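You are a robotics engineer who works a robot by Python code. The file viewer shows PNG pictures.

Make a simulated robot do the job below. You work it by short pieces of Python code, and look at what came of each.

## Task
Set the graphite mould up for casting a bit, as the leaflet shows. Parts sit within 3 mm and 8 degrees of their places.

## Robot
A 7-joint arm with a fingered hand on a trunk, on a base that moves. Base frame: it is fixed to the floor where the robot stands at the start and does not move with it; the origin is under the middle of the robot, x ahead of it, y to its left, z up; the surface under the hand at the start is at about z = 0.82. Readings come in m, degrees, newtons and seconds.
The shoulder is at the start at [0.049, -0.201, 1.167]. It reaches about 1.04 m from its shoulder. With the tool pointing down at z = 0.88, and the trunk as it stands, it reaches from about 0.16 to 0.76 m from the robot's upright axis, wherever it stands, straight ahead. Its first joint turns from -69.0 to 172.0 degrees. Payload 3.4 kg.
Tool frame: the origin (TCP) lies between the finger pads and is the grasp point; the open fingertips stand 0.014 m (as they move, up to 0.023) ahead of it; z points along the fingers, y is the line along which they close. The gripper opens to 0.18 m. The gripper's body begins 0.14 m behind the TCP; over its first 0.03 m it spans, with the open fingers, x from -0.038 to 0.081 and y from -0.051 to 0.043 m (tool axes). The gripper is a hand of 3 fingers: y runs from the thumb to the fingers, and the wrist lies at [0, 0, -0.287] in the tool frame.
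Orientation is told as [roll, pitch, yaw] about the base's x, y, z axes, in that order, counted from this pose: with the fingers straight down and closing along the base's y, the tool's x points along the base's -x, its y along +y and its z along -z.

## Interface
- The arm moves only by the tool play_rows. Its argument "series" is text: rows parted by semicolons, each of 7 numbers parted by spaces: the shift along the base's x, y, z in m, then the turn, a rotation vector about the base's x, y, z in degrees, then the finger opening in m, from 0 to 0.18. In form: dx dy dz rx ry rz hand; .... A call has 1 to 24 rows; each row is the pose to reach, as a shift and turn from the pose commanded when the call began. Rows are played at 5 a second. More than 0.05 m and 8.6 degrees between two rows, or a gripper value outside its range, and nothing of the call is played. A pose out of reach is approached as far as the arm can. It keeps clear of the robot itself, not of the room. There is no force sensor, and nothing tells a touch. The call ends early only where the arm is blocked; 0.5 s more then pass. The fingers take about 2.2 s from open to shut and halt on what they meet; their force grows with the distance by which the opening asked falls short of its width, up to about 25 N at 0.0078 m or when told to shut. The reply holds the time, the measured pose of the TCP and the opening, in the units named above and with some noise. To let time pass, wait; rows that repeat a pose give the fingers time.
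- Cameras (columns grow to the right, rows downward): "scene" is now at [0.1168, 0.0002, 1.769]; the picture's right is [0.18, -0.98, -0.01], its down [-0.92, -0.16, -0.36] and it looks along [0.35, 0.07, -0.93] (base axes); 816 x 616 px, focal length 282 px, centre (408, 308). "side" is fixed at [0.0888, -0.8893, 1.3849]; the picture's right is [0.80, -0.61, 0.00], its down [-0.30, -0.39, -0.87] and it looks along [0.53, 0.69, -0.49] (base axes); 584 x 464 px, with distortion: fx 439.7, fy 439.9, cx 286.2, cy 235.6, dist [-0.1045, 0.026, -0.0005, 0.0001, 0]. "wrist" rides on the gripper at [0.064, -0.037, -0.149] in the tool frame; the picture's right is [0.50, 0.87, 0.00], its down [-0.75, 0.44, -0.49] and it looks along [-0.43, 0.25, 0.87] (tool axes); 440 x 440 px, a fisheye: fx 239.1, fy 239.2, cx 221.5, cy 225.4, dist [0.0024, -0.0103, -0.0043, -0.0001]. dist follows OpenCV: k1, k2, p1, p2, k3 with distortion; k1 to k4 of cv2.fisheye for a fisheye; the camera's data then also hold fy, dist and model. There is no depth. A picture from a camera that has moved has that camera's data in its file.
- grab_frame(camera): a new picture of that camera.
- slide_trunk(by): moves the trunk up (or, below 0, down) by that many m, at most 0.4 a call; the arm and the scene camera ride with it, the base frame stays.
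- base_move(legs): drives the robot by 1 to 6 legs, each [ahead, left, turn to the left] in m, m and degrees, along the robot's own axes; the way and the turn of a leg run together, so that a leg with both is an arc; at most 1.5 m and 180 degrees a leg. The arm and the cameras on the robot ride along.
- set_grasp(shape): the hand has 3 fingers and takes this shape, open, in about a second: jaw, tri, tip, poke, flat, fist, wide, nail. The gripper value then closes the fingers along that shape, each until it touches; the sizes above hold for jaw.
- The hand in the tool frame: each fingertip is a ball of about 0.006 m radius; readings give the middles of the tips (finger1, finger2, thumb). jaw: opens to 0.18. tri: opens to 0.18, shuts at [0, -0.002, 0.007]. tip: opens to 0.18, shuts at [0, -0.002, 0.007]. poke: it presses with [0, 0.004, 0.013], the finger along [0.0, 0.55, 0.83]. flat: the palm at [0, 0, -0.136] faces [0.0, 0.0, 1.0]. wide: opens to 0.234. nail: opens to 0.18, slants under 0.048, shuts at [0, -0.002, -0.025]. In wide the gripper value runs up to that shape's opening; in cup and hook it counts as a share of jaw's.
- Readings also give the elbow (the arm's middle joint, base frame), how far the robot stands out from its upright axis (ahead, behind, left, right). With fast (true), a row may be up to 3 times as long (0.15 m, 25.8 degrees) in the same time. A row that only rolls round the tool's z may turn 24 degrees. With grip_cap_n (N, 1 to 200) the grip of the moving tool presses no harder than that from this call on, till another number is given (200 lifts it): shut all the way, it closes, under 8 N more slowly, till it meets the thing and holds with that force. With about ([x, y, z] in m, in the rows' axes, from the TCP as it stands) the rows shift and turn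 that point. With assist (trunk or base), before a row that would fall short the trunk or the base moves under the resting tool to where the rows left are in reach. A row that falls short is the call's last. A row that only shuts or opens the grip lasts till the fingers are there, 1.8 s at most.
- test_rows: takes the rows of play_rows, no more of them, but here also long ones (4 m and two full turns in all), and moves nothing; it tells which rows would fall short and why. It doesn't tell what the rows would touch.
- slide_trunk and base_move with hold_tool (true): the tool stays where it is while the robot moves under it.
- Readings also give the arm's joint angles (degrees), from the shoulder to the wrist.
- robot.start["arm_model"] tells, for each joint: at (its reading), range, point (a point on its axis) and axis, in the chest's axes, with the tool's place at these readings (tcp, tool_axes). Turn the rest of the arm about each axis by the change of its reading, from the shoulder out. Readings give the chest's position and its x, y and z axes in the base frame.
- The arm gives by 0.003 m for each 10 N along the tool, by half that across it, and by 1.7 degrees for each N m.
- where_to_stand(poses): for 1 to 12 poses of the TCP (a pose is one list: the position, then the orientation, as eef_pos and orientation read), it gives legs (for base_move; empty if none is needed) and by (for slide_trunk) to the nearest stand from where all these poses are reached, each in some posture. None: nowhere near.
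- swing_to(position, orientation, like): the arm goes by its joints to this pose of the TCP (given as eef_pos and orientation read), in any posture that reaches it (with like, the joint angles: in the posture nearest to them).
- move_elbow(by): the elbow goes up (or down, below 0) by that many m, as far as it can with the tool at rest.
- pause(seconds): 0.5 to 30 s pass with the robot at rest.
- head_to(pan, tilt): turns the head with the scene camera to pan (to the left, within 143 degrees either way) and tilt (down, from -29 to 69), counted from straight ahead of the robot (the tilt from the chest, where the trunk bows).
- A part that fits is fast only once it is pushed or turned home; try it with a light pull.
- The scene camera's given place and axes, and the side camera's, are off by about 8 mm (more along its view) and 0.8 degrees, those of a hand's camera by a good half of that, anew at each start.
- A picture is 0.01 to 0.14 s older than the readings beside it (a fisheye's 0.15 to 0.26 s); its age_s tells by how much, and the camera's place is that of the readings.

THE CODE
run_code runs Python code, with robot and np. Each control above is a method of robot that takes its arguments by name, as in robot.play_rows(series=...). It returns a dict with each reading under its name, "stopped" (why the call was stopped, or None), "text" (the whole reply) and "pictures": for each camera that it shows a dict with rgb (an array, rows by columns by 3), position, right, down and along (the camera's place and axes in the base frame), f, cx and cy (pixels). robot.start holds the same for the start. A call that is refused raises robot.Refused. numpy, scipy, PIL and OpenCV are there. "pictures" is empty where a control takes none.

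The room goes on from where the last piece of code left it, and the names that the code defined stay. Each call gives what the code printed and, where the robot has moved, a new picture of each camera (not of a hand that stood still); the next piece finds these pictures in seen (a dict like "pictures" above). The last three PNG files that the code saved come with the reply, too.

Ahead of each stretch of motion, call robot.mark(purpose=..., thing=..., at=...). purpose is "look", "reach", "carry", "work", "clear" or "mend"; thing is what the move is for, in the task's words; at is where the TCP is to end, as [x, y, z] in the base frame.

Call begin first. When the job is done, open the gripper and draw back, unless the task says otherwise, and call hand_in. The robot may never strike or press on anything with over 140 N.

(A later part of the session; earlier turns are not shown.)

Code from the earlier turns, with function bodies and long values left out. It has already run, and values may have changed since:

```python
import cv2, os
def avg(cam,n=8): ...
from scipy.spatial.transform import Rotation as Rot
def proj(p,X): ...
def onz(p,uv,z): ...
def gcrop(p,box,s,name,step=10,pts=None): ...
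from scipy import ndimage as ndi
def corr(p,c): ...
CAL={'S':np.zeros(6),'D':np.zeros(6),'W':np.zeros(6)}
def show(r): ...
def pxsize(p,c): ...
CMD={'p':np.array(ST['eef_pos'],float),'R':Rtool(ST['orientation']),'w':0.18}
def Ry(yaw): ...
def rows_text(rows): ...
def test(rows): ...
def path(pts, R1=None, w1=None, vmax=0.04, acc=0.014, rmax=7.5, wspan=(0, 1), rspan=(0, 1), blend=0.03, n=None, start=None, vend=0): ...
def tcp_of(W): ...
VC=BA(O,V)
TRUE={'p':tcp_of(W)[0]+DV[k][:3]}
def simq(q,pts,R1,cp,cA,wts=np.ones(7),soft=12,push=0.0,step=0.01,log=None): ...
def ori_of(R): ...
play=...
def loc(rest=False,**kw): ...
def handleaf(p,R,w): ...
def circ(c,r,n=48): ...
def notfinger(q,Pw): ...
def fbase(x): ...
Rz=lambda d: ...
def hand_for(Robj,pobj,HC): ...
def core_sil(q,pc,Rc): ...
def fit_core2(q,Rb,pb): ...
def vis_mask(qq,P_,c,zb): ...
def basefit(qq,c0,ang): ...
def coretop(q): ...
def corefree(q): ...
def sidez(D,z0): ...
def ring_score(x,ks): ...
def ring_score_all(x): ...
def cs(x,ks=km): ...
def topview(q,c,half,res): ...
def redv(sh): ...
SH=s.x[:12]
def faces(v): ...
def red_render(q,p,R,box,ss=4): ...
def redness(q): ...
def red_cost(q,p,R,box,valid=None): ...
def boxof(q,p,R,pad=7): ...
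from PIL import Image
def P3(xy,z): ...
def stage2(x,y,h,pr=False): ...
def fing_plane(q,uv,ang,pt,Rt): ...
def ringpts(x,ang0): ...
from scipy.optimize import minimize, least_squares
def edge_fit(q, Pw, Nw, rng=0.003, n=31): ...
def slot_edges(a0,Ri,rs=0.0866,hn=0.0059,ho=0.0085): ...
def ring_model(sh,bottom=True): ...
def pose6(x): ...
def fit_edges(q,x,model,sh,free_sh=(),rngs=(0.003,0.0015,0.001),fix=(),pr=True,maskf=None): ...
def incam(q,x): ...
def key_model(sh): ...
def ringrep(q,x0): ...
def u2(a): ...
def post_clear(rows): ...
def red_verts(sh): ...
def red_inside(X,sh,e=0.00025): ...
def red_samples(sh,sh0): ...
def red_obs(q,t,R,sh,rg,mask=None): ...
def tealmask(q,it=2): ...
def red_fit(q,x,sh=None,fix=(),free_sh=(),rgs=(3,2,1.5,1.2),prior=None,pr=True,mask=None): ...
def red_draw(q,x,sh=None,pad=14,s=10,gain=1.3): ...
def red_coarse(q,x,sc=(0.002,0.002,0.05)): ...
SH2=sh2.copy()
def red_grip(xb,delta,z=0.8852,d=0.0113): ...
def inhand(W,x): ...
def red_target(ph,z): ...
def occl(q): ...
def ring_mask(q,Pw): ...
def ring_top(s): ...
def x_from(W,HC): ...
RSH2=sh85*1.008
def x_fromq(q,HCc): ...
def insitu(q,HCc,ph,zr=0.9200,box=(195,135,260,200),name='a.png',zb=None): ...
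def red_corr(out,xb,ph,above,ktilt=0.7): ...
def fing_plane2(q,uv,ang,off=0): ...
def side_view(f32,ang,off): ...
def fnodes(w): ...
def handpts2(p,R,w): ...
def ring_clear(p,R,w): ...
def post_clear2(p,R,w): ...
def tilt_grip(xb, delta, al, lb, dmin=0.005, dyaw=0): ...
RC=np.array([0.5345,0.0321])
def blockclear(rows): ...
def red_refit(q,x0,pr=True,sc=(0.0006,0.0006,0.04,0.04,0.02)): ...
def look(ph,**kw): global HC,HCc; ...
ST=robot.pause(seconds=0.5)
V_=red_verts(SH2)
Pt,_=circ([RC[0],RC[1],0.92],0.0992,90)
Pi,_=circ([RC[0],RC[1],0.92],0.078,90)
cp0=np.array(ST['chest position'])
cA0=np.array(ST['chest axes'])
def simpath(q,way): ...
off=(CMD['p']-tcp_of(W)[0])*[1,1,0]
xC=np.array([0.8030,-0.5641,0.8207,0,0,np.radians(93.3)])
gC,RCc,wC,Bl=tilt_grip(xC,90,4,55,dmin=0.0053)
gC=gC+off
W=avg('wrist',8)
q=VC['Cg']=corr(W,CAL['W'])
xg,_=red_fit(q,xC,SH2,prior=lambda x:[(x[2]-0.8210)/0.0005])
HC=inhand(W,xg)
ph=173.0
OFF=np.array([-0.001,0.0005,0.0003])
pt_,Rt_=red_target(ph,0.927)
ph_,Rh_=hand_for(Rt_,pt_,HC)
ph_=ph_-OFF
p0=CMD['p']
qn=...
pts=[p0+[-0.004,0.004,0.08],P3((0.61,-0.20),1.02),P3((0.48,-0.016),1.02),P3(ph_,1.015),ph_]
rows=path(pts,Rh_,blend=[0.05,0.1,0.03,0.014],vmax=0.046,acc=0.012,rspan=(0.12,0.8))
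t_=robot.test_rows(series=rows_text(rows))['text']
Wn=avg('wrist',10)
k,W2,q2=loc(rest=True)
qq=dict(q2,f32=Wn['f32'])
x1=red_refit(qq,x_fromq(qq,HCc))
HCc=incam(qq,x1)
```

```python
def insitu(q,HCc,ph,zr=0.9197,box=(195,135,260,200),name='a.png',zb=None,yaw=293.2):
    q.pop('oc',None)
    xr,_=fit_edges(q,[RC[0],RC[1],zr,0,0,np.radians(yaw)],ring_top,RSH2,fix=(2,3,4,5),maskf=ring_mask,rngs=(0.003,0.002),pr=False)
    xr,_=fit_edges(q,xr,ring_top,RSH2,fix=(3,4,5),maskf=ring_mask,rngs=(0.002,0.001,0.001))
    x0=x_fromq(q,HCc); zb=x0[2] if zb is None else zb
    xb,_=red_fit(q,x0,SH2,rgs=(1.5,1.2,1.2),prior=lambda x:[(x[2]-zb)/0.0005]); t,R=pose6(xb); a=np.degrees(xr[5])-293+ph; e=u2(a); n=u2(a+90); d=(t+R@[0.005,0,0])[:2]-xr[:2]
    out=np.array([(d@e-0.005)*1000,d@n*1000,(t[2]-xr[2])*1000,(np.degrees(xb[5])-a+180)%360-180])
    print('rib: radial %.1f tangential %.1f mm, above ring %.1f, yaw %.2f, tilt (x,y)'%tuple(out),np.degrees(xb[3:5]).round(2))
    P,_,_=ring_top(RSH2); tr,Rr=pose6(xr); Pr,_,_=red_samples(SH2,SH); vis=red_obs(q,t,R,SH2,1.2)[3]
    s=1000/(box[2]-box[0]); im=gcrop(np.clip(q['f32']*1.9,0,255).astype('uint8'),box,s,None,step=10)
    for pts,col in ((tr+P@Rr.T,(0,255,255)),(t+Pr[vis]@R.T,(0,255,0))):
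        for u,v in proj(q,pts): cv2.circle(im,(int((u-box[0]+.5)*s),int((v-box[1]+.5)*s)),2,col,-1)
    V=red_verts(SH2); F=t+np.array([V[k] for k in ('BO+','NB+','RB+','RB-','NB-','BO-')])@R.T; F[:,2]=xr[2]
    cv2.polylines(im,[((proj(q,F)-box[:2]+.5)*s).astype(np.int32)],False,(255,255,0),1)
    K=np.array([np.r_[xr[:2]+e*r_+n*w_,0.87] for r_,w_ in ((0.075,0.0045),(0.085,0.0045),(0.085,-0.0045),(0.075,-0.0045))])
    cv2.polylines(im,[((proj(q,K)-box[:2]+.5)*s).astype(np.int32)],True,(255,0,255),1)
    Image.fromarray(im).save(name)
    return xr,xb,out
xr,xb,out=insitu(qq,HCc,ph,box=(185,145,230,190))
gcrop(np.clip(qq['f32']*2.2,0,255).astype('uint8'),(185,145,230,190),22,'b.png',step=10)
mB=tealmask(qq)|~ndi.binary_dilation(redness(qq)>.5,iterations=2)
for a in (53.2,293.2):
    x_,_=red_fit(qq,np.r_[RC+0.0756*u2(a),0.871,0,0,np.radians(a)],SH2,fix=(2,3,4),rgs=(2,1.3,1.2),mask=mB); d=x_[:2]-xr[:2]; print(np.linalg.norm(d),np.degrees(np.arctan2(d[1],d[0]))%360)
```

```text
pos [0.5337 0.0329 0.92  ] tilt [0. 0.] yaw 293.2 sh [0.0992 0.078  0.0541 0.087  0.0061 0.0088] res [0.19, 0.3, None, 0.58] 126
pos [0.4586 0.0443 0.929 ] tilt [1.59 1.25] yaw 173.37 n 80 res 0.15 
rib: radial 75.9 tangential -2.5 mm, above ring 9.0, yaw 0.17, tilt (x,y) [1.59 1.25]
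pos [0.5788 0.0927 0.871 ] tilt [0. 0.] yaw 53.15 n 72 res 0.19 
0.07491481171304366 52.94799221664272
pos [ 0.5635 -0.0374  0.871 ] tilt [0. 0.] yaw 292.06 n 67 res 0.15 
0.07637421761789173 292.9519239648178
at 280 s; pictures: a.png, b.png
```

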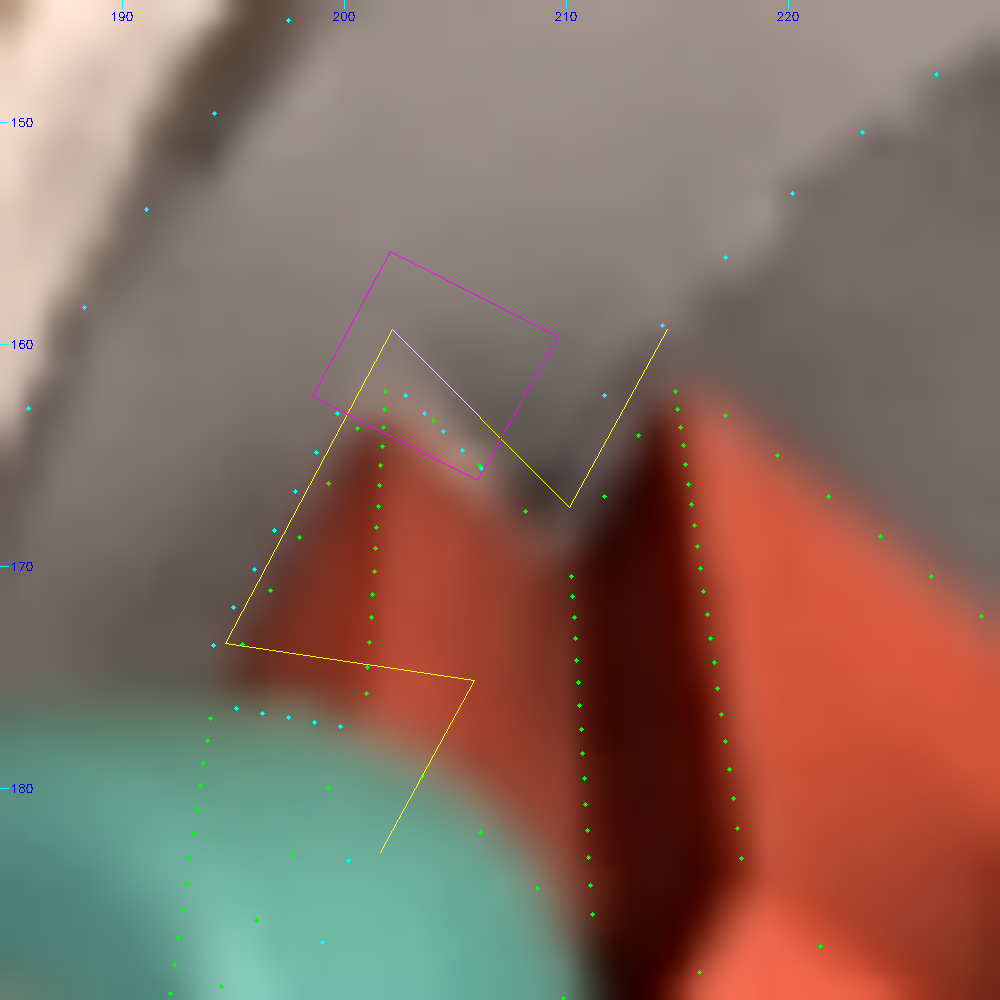

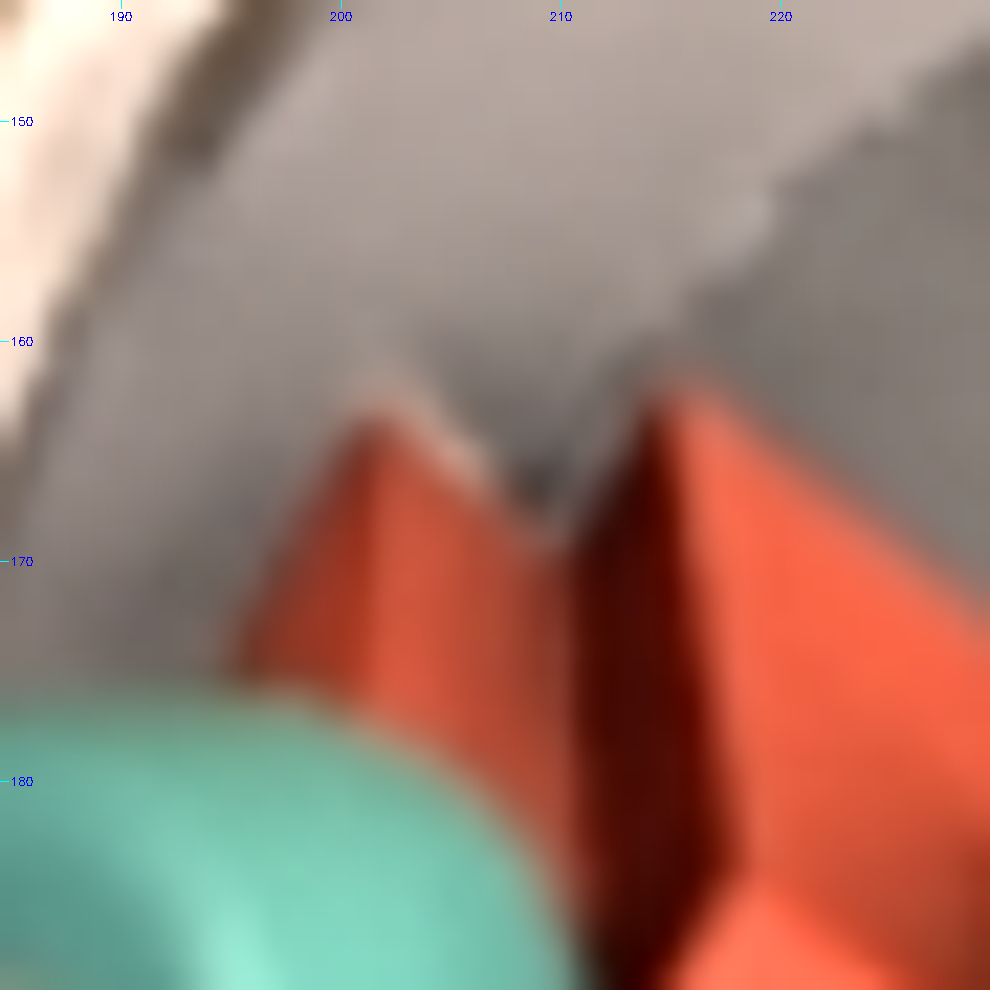

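```python
HCc=incam(qq,xb); HC=(TRUE['R'].T@(xb[:3]-TRUE['pp']),TRUE['R'].T@pose6(xb)[1])
out2=out.copy(); out2[1]=-2.1; out2[2]-=1.5; out2[3]=0.4
p1,R1=red_corr(out2,xb,ph,3.0,ktilt=0.9); print(p1-CMD['p'],ori_of(R1))
robot.mark(purpose='carry',thing='red block',at=[float(p1[0]),float(p1[1]),0.935])
r=play(path([p1],R1,n=3)); ST=robot.pause(seconds=0.5); show(ST)
qq,xr,xb,out=look(ph,box=(185,145,230,190),yaw=292.95)
gcrop(np.clip(qq['f32']*2.2,0,255).astype('uint8'),(185,145,230,190),22,'b.png',step=10)
```

```text
[-0.0012 -0.0006 -0.0041] [3.1129823111864825, 1.8319327188861378, -97.35688573857693]
t 280.9 pos [0.4707, 0.0376, 0.9868] ori [3.1, 1.8, -97.2] w 0.0212 q [97.4, 50.8, -82.1, 138.3, -83.4, 94.8, -72.8] base [0.1477, 0.0962, 12.1] stopped None
   err mm [ 0.5 -0.1 -0.2] deg [-0.03  0.02  0.16]
t 281.4 pos [0.4708, 0.0377, 0.9869] ori [3.2, 1.8, -97.2] w 0.0212 q [97.4, 50.7, -82.1, 138.4, -83.5, 94.8, -72.7] base [0.1477, 0.0962, 12.1] stopped None
W97 n 11 med res 0.16 bad [('bolt0', np.float64(1.1))] tcp [0.4693 0.0394 0.9873] -cmd [-0.9  1.6  0.4] -read [-1.5  1.7  0.4] rot [-0.09  0.23  0.1 ]
pos [0.5343 0.0332 0.9192] tilt [0. 0.] yaw 292.95 sh [0.0992 0.078  0.0541 0.087  0.0061 0.0088] res [0.23, 0.23, None, 0.61] 133
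pos [0.4608 0.0414 0.9233] tilt [-0.35  0.02] yaw 173.06 n 79 res 0.16 
rib: radial 74.0 tangential 0.8 mm, above ring 4.1, yaw 0.11, tilt (x,y) [-0.35  0.02]
incam [-0.0129 -0.0492  0.2235] [-0.0128 -0.049   0.2234] turned [-0.22 -0.36  0.17]
at 281 s; pictures: scene, wrist, side, a.png, b.png
```

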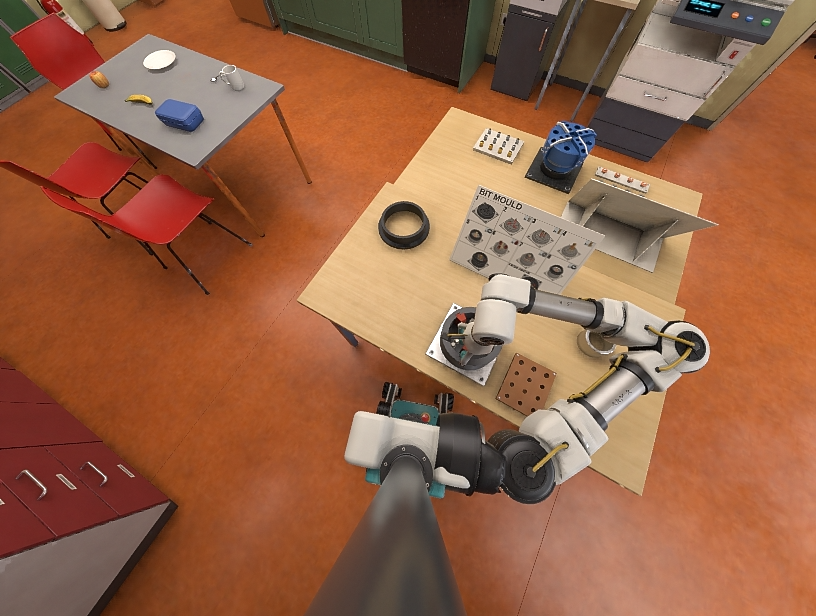

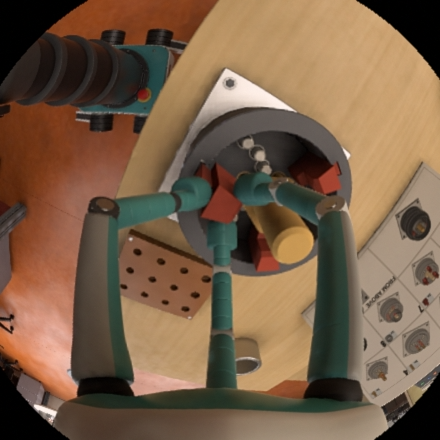

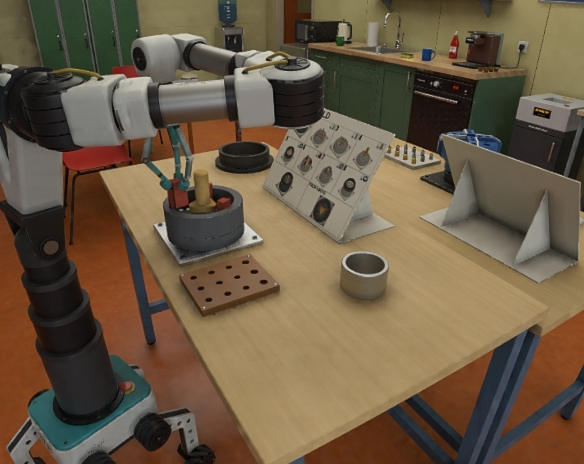

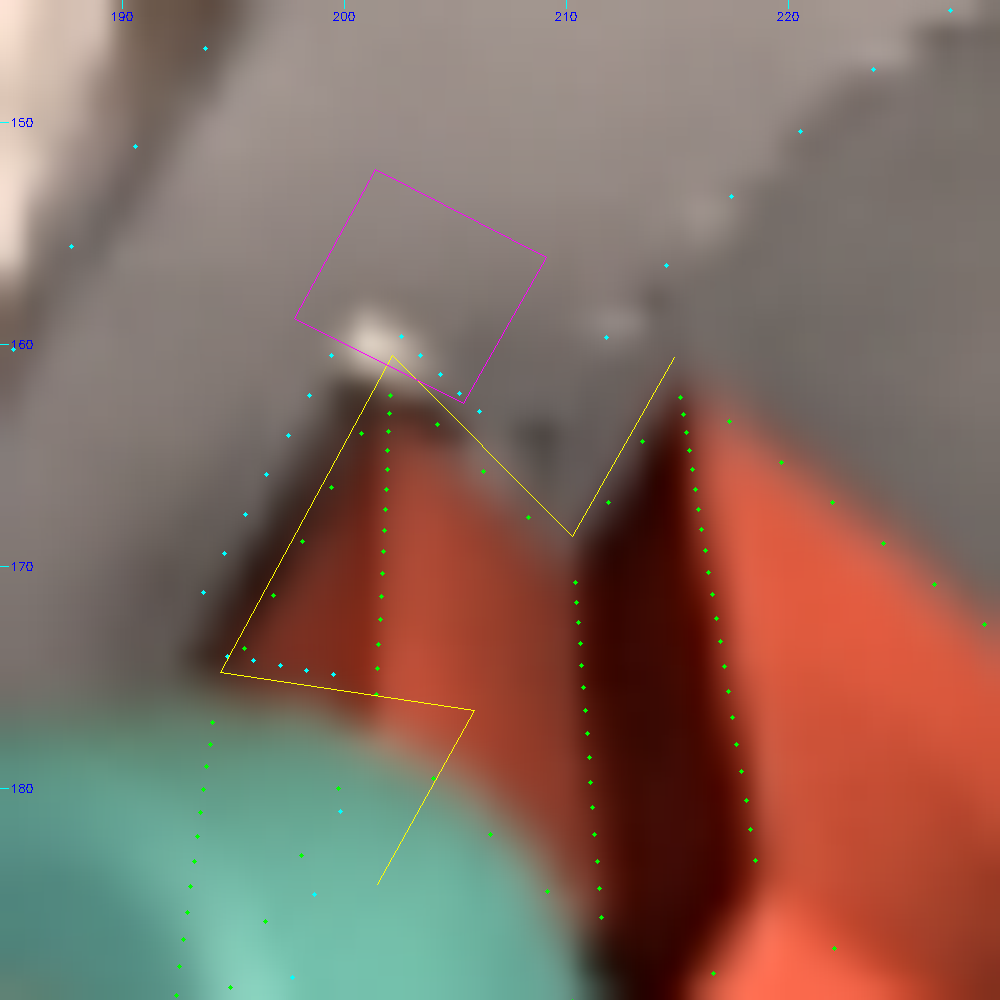

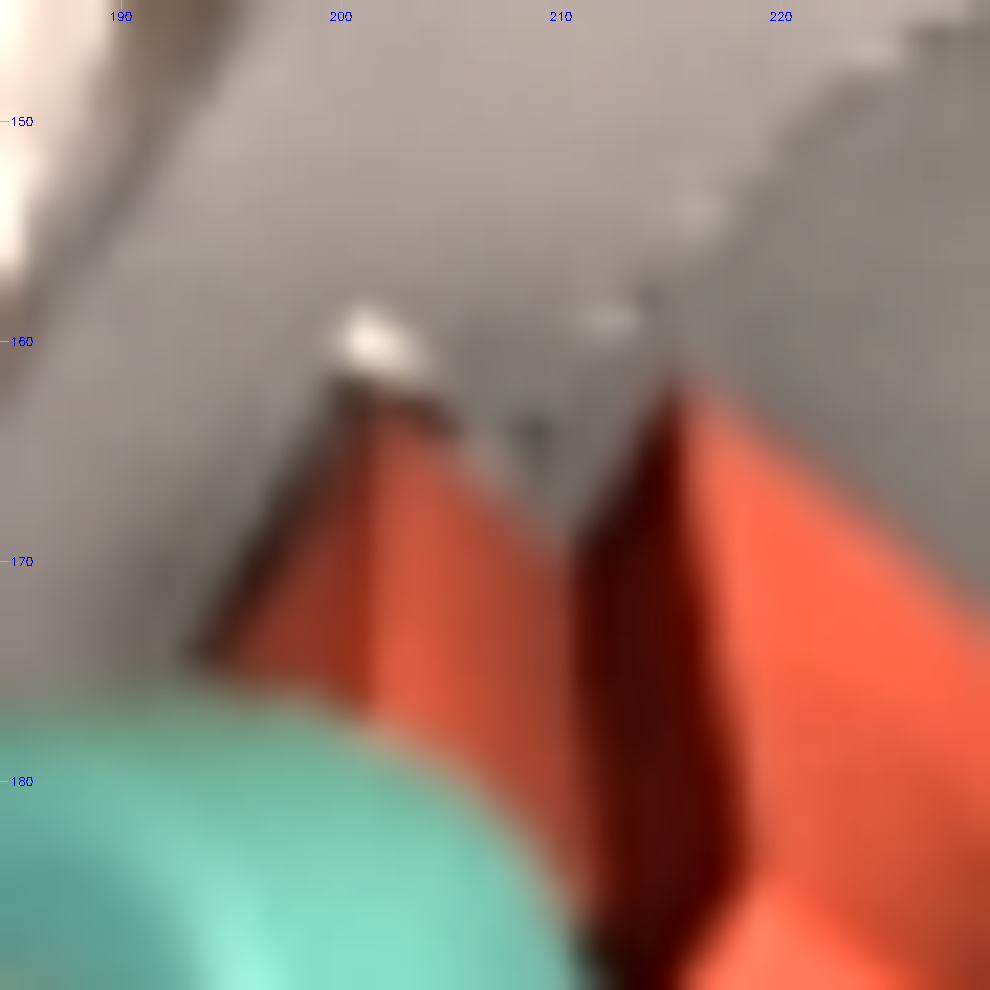

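```python
HCc=incam(qq,xb)
d=np.r_[(1.35*u2(ph)-0.55*u2(ph+90))/1000,0]; R1=CMD['R']; p0=CMD['p']+d
robot.mark(purpose='carry',thing='red block',at=[float(p0[0]),float(p0[1]),0.935])
rows=[(p0+[0,0,z],R1,0.0) for z in (-0.0005,-0.0018,-0.004,-0.0065,-0.0085,-0.009)]
r=play(rows); print(ST['fingertips'])
qq,xr,xb,out=look(ph,box=(185,145,230,190),yaw=293.05)
```

```text
t 282.8 pos [0.4692, 0.0382, 0.9786] ori [3.2, 1.8, -97.2] w 0.022 q [96.3, 50.5, -82.7, 138.8, -85.0, 94.3, -72.3] base [0.1477, 0.0962, 12.1] stopped None
   err mm [ 0.3 -0.3  0.6] deg [-0.04 -0.08  0.15]
[[0.0154, 0.0099, 0.0071], [-0.0118, 0.0095, 0.0069], [0.0006, -0.013, 0.0049]]
W98 n 10 med res 0.15 bad [] tcp [0.4672 0.0401 0.9789] -cmd [-1.8  1.7  0.9] -read [-2.   1.9  0.3] rot [-0.07 -0.04  0.06]
pos [0.5338 0.0328 0.9197] tilt [0. 0.] yaw 293.05 sh [0.0992 0.078  0.0541 0.087  0.0061 0.0088] res [0.12, 0.28, None, 0.93] 117
pos [0.459  0.0418 0.9149] tilt [-0.71  0.2 ] yaw 174.32 n 78 res 0.13 
rib: radial 75.3 tangential 0.3 mm, above ring -4.8, yaw 1.27, tilt (x,y) [-0.71  0.2 ]
incam [-0.0128 -0.049   0.2234] [-0.0129 -0.0485  0.2235] turned [-0.09  0.16 -1.42]
at 283 s; pictures: scene, wrist, side, a.png
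```

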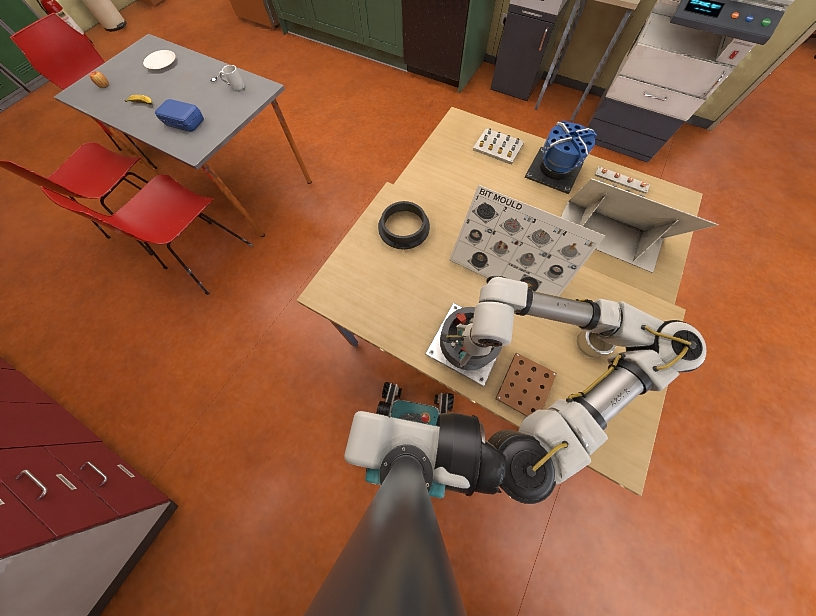

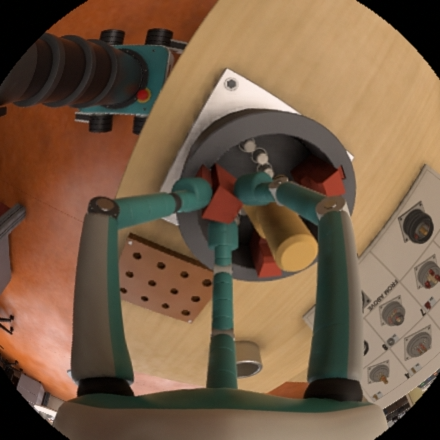

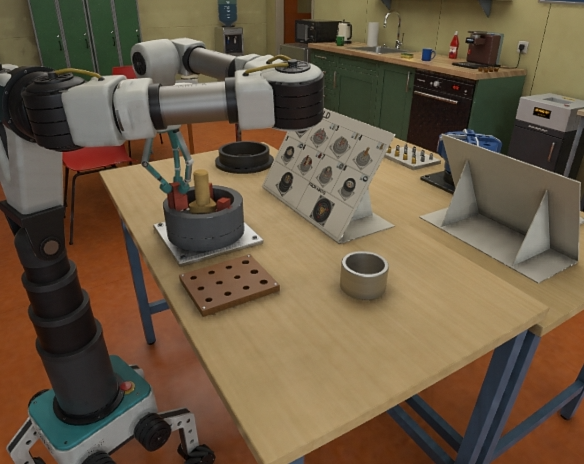

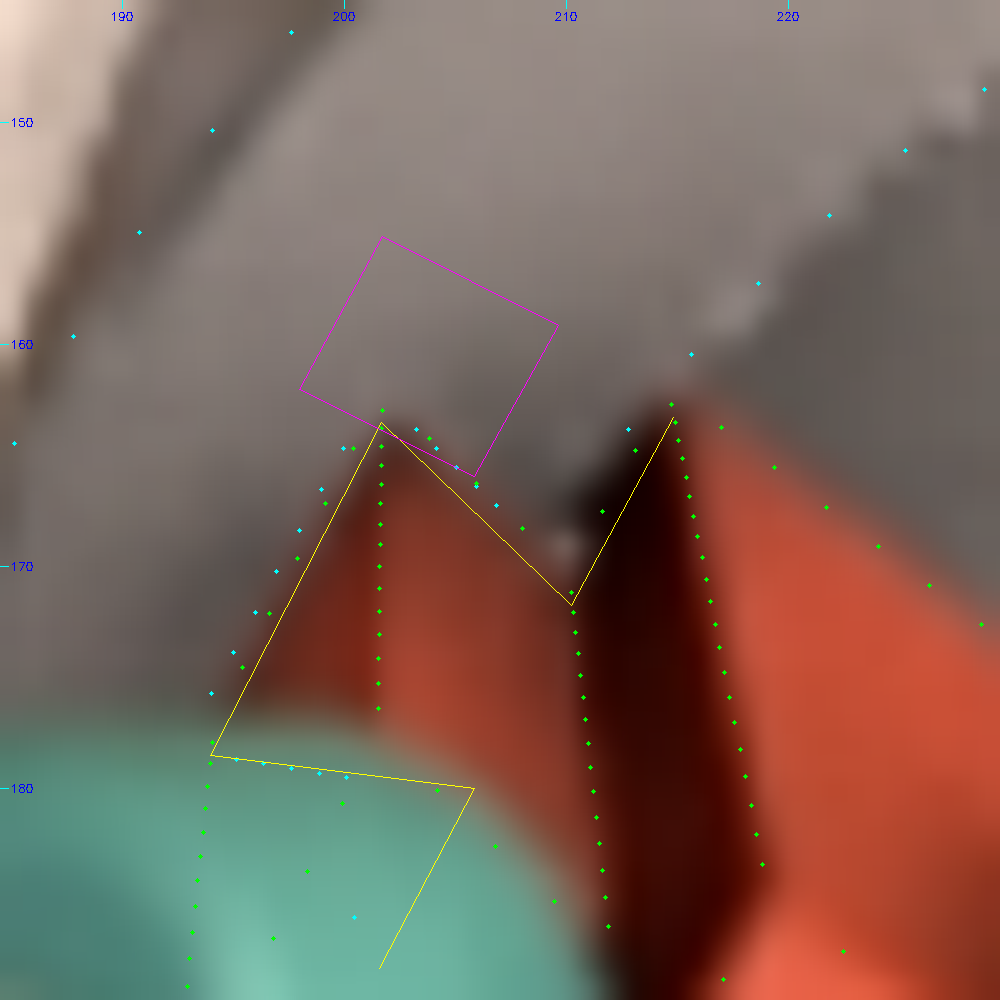

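```python
p0=CMD['p']+[0,-0.0002,0]; R1=Rot.from_rotvec(np.radians([0.4,0,-0.4])).as_matrix()@CMD['R']
robot.mark(purpose='carry',thing='red block',at=[float(p0[0]),float(p0[1]),0.934])
rows=path([P3(p0,0.934)],R1,vmax=0.008,acc=0.003,rspan=(0,0.5)); print(min(post_clear2(p_,R_,0.034) for p_,R_,w_ in rows),ring_clear(rows[-1][0],R1,0.034).min())
r=play(rows); print(ST['fingertips'])
def sl_model(sh,bottom=True):
    Ro,Ri,H=sh; P1,N1=circ([0,0,0],Ro,72); P2,N2=circ([0,0,0],Ri,72); P3_,N3=circ([0,0,-H],Ri,72)
    return np.r_[P1,P2],np.r_[N1,N2],np.r_[np.zeros(72),np.ones(72)]
ims=[]
for k in ('Bh','Bg','Ch'):
    q=VC[k]; uv=proj(q,[0.699,-0.375,0.86])[0].round().astype(int); b=(max(uv[0]-85,0),max(uv[1]-85,0)); 
    ims.append(gcrop(np.clip(q['f32']*1.2,0,255).astype('uint8'),(b[0],b[1],b[0]+170,b[1]+170),3.6,None,step=20))
Image.fromarray(np.hstack(ims)).save('a.png')
Dn=avg('side',12); gcrop(Dn,(325,240,405,310),12,'b.png',step=10)
```

```text
0.026097893573139266 -0.0005277209101465508
t 284.8 pos [0.4689, 0.0387, 0.9369] ori [3.1, 1.9, -97.7] w 0.0209 q [91.6, 50.9, -86.7, 139.4, -92.6, 91.5, -71.9] base [0.1478, 0.0962, 12.1] stopped None
   err mm [-0.   0.4  2.9] deg [-0.33  0.    0.06]
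[[0.0141, 0.0103, 0.0072], [-0.0118, 0.0095, 0.0069], [0.0003, -0.013, 0.0057]]
at 285 s; pictures: scene, wrist, side, a.png, b.png
```

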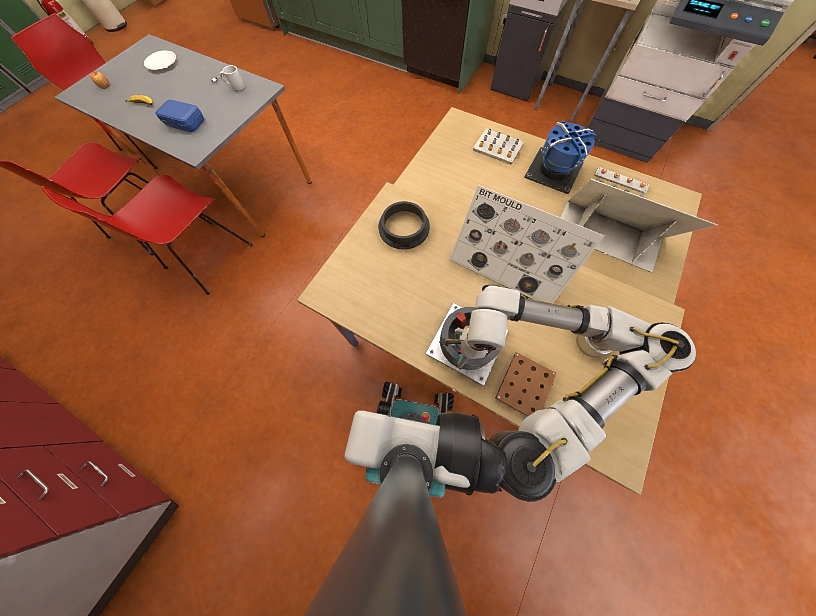

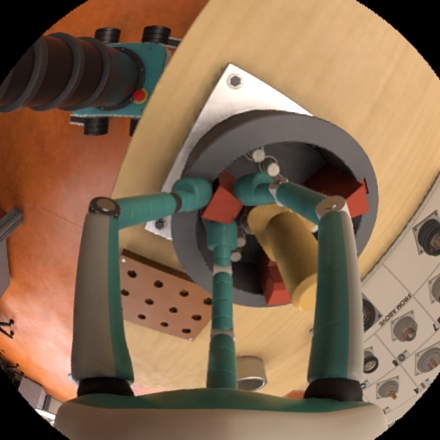

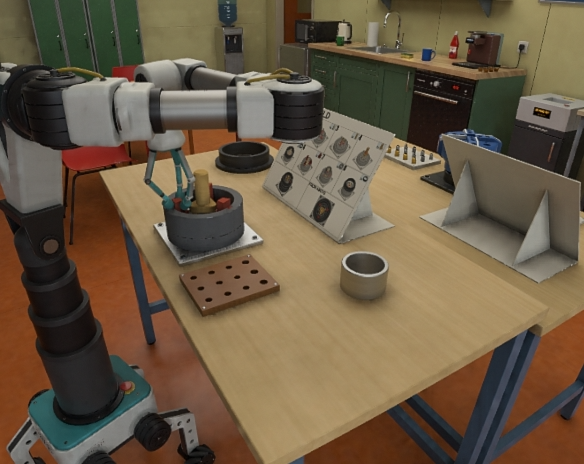

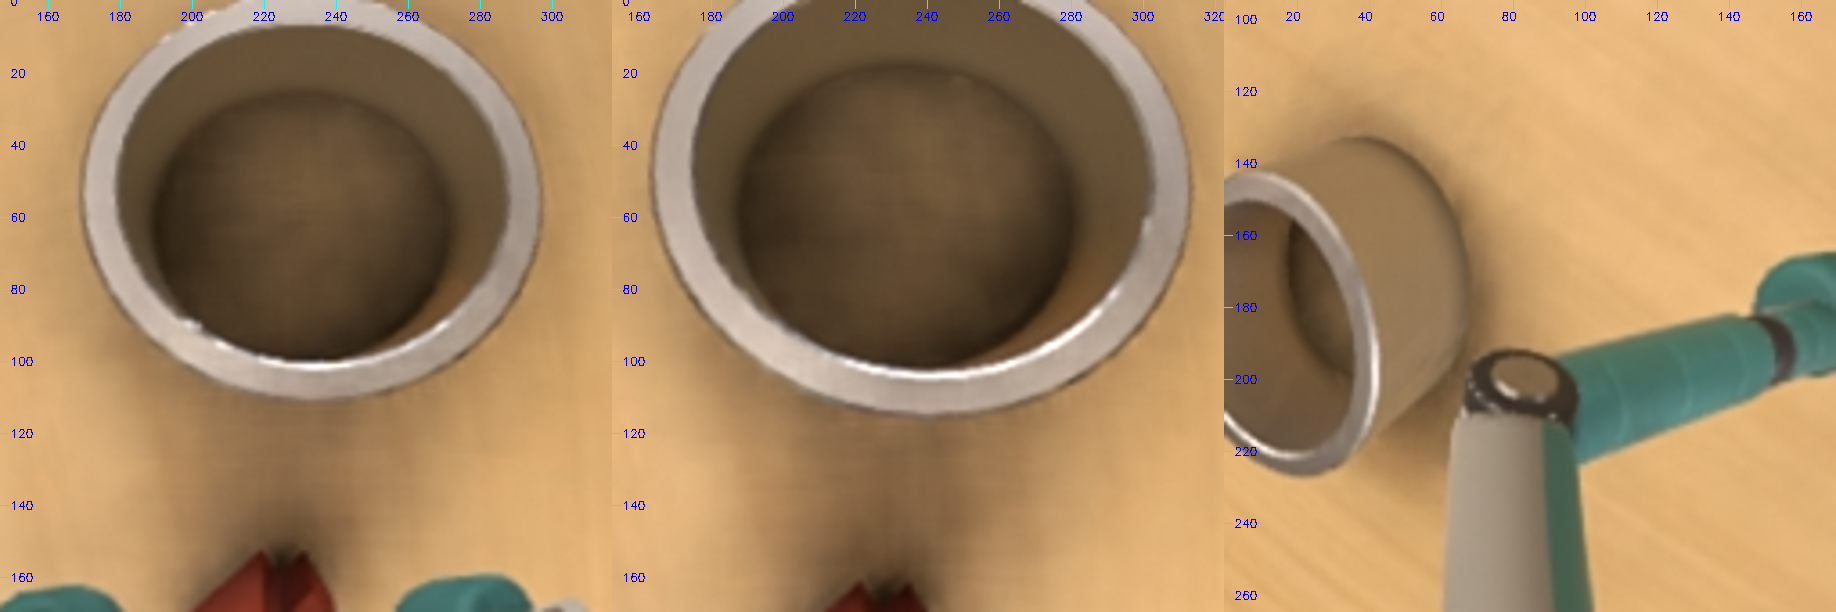

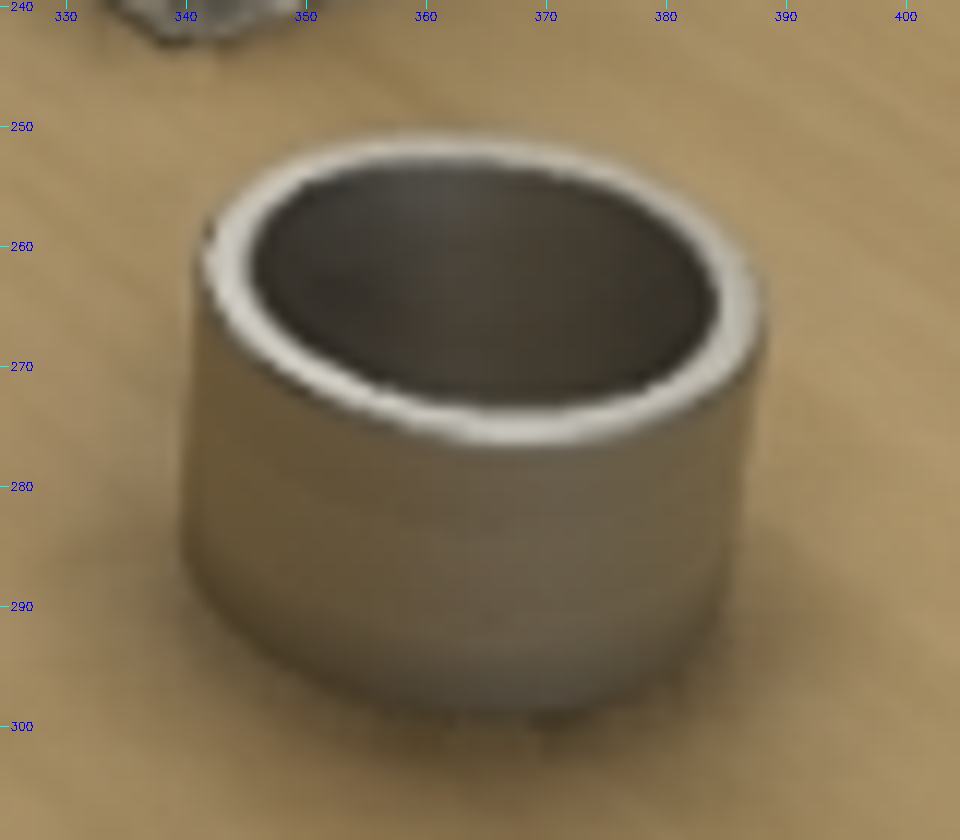

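```python
def multi_circle(views,x,rngs=(0.005,0.003,0.0015,0.0012),minst=3):
    # x = cx,cy,ztop,Ro,Ri ; views: (q, list of (kind, mask function))
    x=np.array(x,float)
    for rg in rngs:
        obs=[]
        for q,kinds in views:
            for kind in kinds:
                z=x[2] if kind[0]=='t' else 0.8197; rr=x[3] if kind[1]=='o' else x[4]
                Pw,Nw=circ([x[0],x[1],z],rr,72); uv=proj(q,Pw); h_,w_=q['f32'].shape[:2]; ok=(uv.min(1)>4)&(uv[:,0]<w_-4)&(uv[:,1]<h_-4)
                if w_==440: ok&=(np.hypot(uv[:,0]-220,uv[:,1]-222)<235); ok&=notfinger(q,Pw)
                v=q['position']-Pw
                if kind=='bo': ok&=(v*Nw).sum(1)>0.01
                if kind=='bi':
                    X=Pw+v*((x[2]-z)/v[:,2])[:,None]; ok&=np.linalg.norm(X[:,:2]-x[:2],axis=1)<x[4]-0.002
                if not ok.any(): continue
                off,st,uv=edge_fit(q,Pw[ok],Nw[ok],rg*(1 if w_==440 else 1.6)); g=st>minst*(1 if w_==440 else .6); obs.append((q,kind,uv[g],1/pxsize(q,x[:3])))
        def res(x): return np.concatenate([(np.linalg.norm(onz(q,uv,x[2] if kind[0]=='t' else 0.8197)[:,:2]-x[:2],axis=1)-(x[3] if kind[1]=='o' else x[4]))*wt for q,kind,uv,wt in obs if len(uv)])
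        s_=least_squares(res,x,loss='soft_l1',f_scale=0.3,x_scale=1e-3); x=s_.x
    print(x.round(4),np.median(np.abs(s_.fun)).round(2),[(k,len(uv)) for q,k,uv,w in obs]); return x
Dq=dict(VC['D0'],f32=Dn['f32'])
SL=multi_circle([(VC['Bg'],['to','ti','bi']),(VC['Cg'],['to','ti','bo']),(Dq,['to','ti','bo'])],[0.699,-0.375,0.878,0.0495,0.041])
SLb=multi_circle([(VC['Bg'],['to','ti','bi'])],SL)
SLc=multi_circle([(Dq,['to','ti','bo'])],SL)
ims=[]
for q in (VC['Bg'],VC['Cg'],Dq):
    P=np.vstack([circ([SL[0],SL[1],z],r_,60)[0] for z in (SL[2],0.8197) for r_ in SL[3:5]]); uv=proj(q,P); c=uv.mean(0).round().astype(int); h=80 if q is not Dq else 40; b=(max(c[0]-h,0),max(c[1]-h,0))
    ims.append(gcrop(np.clip(q['f32']*1.2,0,255).astype('uint8'),(b[0],b[1],b[0]+2*h,b[1]+2*h),300/h,None,step=20,pts=uv))
Image.fromarray(np.hstack(ims)).save('a.png')
```

```text
[ 0.6986 -0.3766  0.878   0.0487  0.0413] 0.43 [('to', 53), ('ti', 57), ('bi', 55), ('to', 30), ('ti', 28), ('bo', 30), ('to', 72), ('ti', 72), ('bo', 35)]
[ 0.6985 -0.3769  0.8758  0.0492  0.0416] 0.41 [('to', 53), ('ti', 57), ('bi', 55)]
[ 0.6884 -0.3832  0.8858  0.0407  0.0407] 0.13 [('to', 72), ('ti', 72), ('bo', 35)]
at 285 s; pictures: a.png
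```

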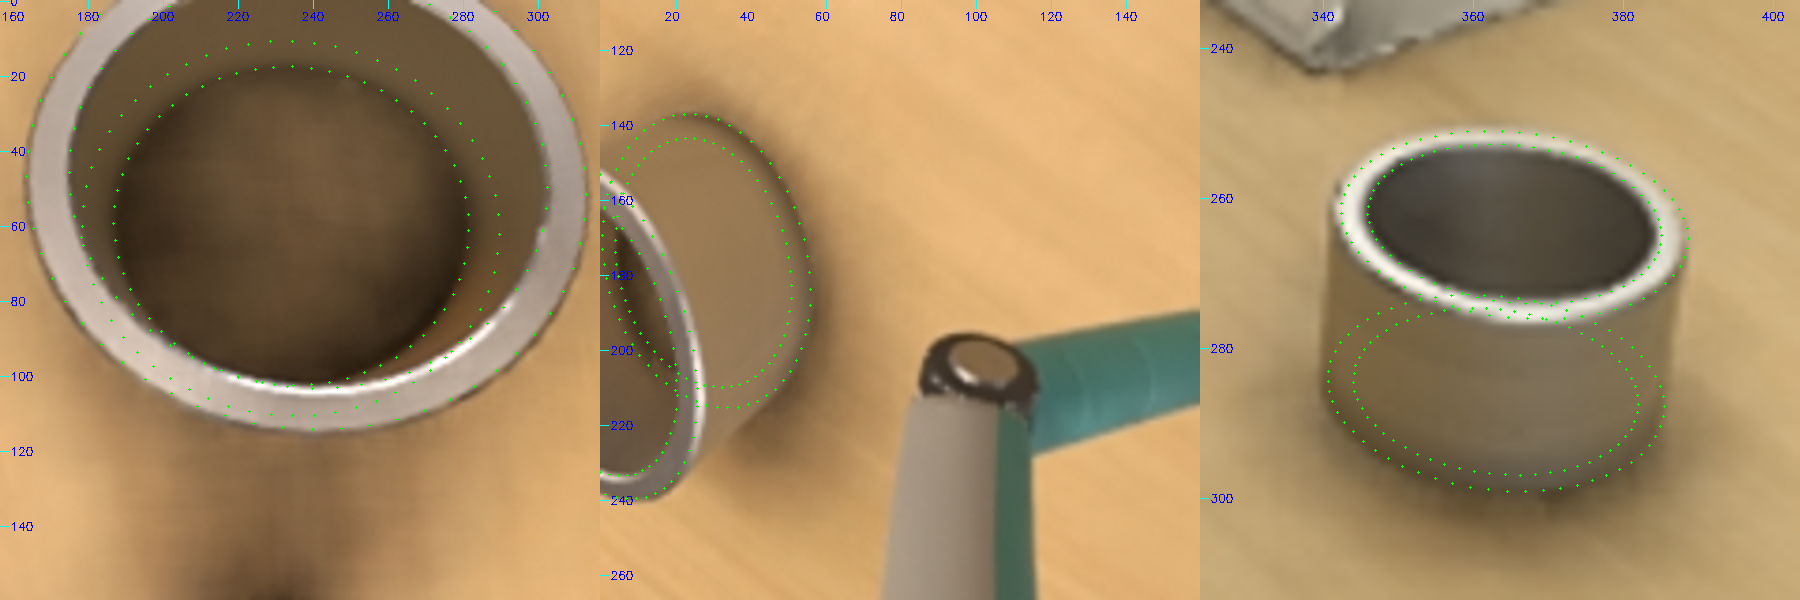

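```python
SL=np.array([0.6986,-0.3765,0.878,0.0495,0.041])
p0=CMD['p']+[0,0,0.0035]; R0=CMD['R'].copy(); hv=P3(SL,0.905)
rel_rows=[(CMD['p']+[0,0,0.0025],R0,0.015),(p0,R0,0.034)]
rows=path([P3(p0,1.03),P3((0.60,-0.19),1.01),P3(hv,0.96),hv],Ry(203),0.125,blend=[0.035,0.1,0.04],vmax=0.046,acc=0.013,rspan=(0.25,0.85),wspan=(0.35,0.85),start=rel_rows[-1])
print(len(rows),round(min(post_clear2(*r_) for r_ in rows),4),min(handleaf(*r_) for r_ in rows))
t_=robot.test_rows(series=rows_text(rows))['text']; print(t_)
assert 'every row' in t_ and min(post_clear2(*r_) for r_ in rows)>0.01
robot.mark(purpose='clear',thing='red block',at=[float(p0[0]),float(p0[1]),0.99])
r=play(rel_rows)
robot.mark(purpose='reach',thing='steel sleeve',at=[0.699,-0.377,0.869])
r=play(rows); print(ST['fingertips'])
W=avg('wrist',8); q=VC['Sh']=corr(W,CAL['W'])
SL2=multi_circle([(q,['to','ti','bi','bo'])],SL,rngs=(0.003,0.0015,0.0012))
P=np.vstack([circ([SL2[0],SL2[1],z],r_,60)[0] for z in (SL2[2],0.8197) for r_ in SL2[3:5]])
gcrop(q,(120,90,320,290),5,'a.png',step=20,pts=proj(q,P))
Dn=avg('side',12); Dq=dict(VC['D0'],f32=Dn['f32'])
pts=[np.r_[RC+0.0756*u2(a),0.87]+np.array([V_[k] for k in ('TO+','TO-','TI+','TI-','RT+','RT-')])@Rz(a).T for a in (53,173,293)]
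gcrop(np.clip(Dn['f32']*1.6,0,255).astype('uint8'),(158,165,250,225),12,'c.png',step=10,pts=proj(Dq,np.vstack(pts+[Pt,Pi])))
```

```text
18 0.0233 0.1517800483349995
every row is in reach
fingertips at the last pose, as now bent (base frame): [[0.715, -0.38, 0.898], [0.691, -0.39, 0.898], [0.693, -0.365, 0.899]]
t 285.8 pos [0.4692, 0.037, 0.9368] ori [3.1, 1.9, -97.7] w 0.0283 q [91.7, 51.0, -86.6, 139.5, -92.3, 91.6, -71.9] base [0.1477, 0.0962, 12.1] stopped None
   err mm [ 0.3 -1.3 -0.7] deg [-0.33  0.    0.06]
t 290.0 pos [0.6973, -0.3765, 0.9039] ori [0.0, -0.3, -156.9] w 0.1248 q [79.0, 87.9, -79.1, 84.8, -90.8, 87.2, -104.3] base [0.1477, 0.0962, 12.1] stopped None
   err mm [-1.3  0.  -1.1] deg [-0.12  0.28  0.1 ]
[[0.0594, 0.0345, 0.0063], [-0.0588, 0.0335, 0.0069], [0.0001, -0.0678, 0.0066]]
[ 0.7008 -0.3742  0.8785  0.0476  0.0405] 0.38 [('to', 66), ('ti', 72), ('bi', 39), ('bo', 15)]
at 290 s; pictures: scene, wrist, side, a.png, c.png
```

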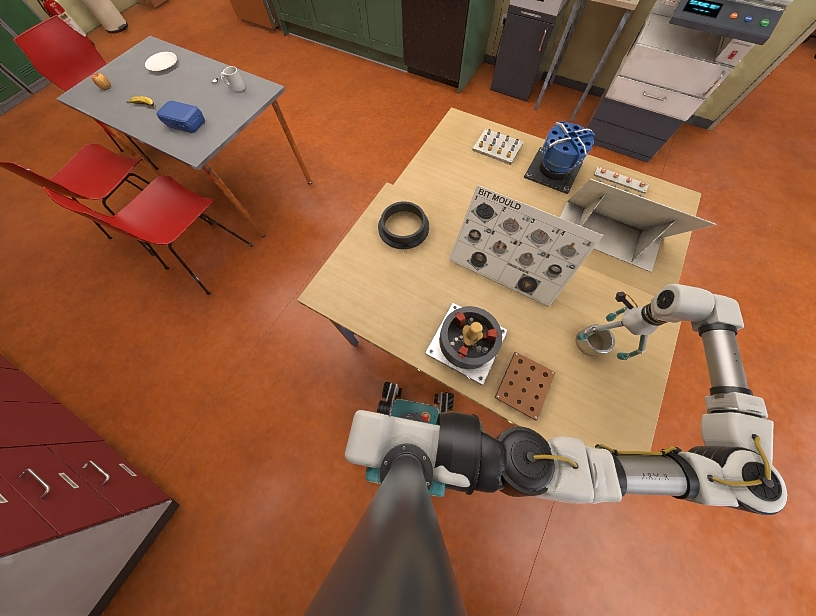

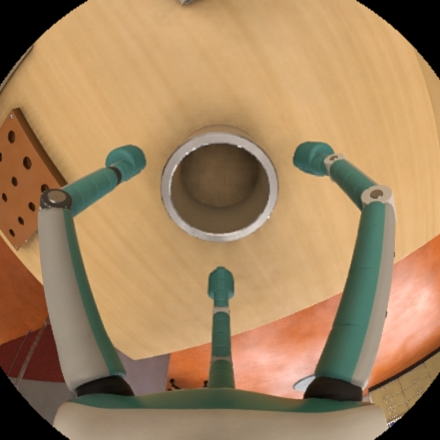

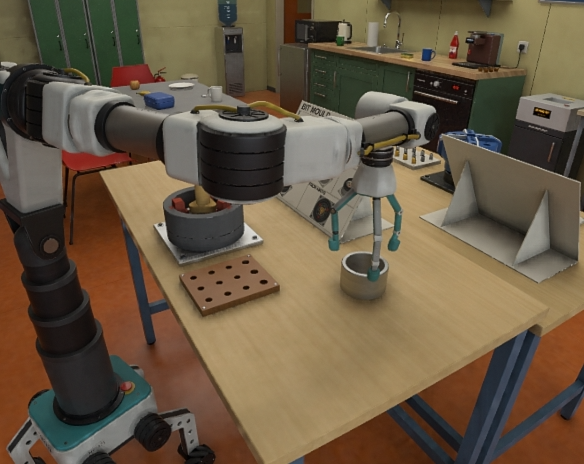

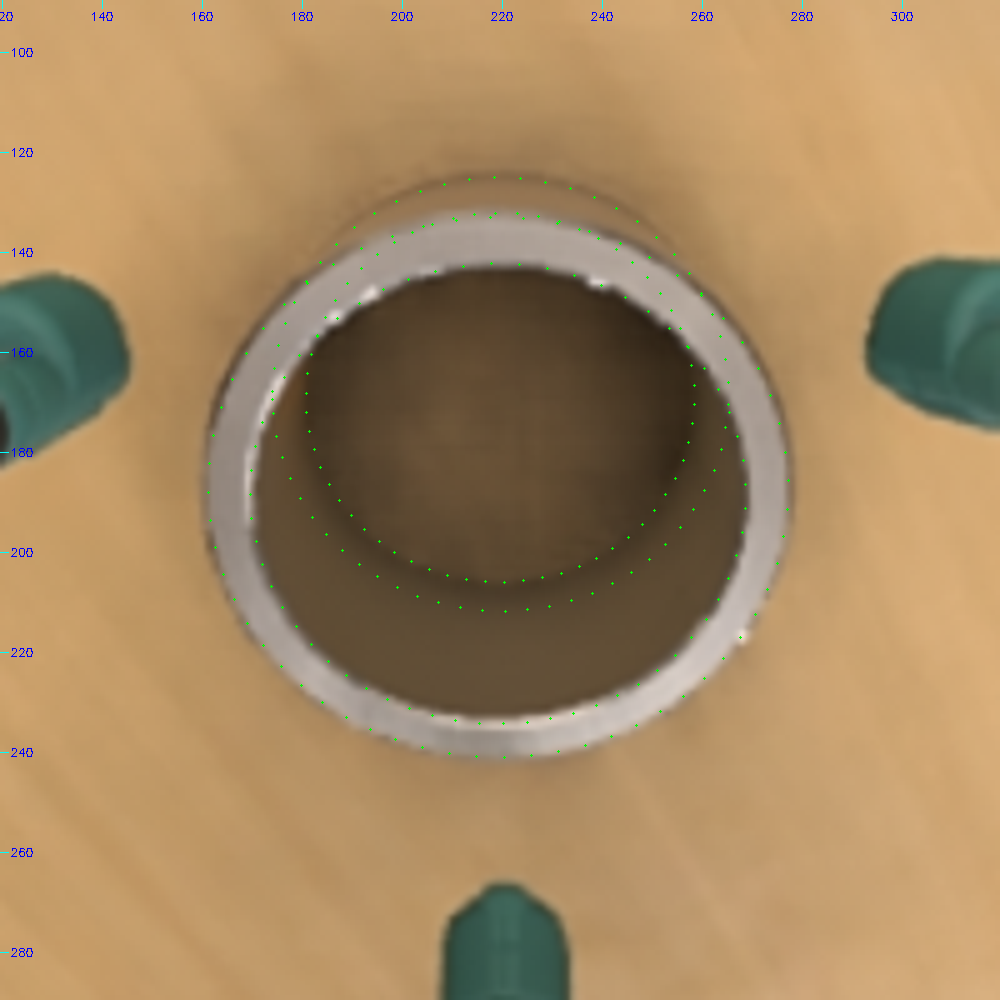

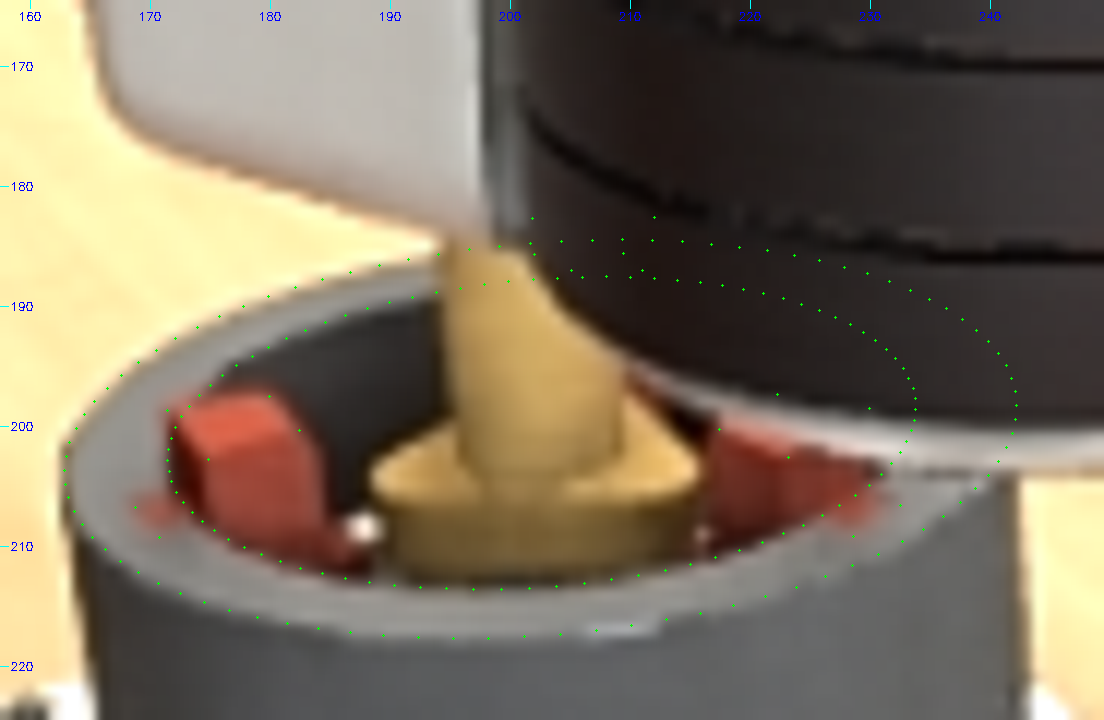

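```python
off=(CMD['p']-tcp_of(W)[0])*[1,1,0]; print(off)
g=np.array([0.7001,-0.3750,0.869])+off*0.7
robot.mark(purpose='reach',thing='steel sleeve',at=[float(v) for v in g])
rows=path([P3(g,0.89),g],None,0.118,blend=0.008,vmax=0.015,acc=0.008)+[(g,CMD['R'],0.08)]
r=play(rows,grip_cap_n=200); print(ST['fingertips'])
W=avg('wrist',8); q=VC['Sg']=corr(W,CAL['W'])
SL3=multi_circle([(q,['to','ti','bi','bo'])],np.r_[g[:2],0.878,0.0485,0.041],rngs=(0.003,0.0015,0.0012))
P=np.vstack([circ([SL3[0],SL3[1],z],r_,60)[0] for z in (SL3[2],0.8197) for r_ in SL3[3:5]])
gcrop(q,(120,90,320,290),5,'a.png',step=20,pts=proj(q,P))
```

```text
[-0.0014 -0.001   0.    ]
t 292.7 pos [0.6982, -0.3753, 0.8674] ori [0.1, -0.3, -156.9] w 0.0909 q [75.6, 87.4, -80.9, 84.5, -90.7, 81.9, -104.0] base [0.1477, 0.0962, 12.1] stopped None
   err mm [-0.9  0.4 -1.6] deg [-0.21  0.24  0.1 ]
[[0.0457, 0.0265, 0.0071], [-0.0461, 0.0267, 0.0065], [0.0003, -0.0516, 0.0057]]
[ 0.7013 -0.3754  0.8787  0.0485  0.0408] 0.67 [('to', 62), ('ti', 67), ('bi', 38), ('bo', 16)]
at 293 s; pictures: scene, wrist, side, a.png
```

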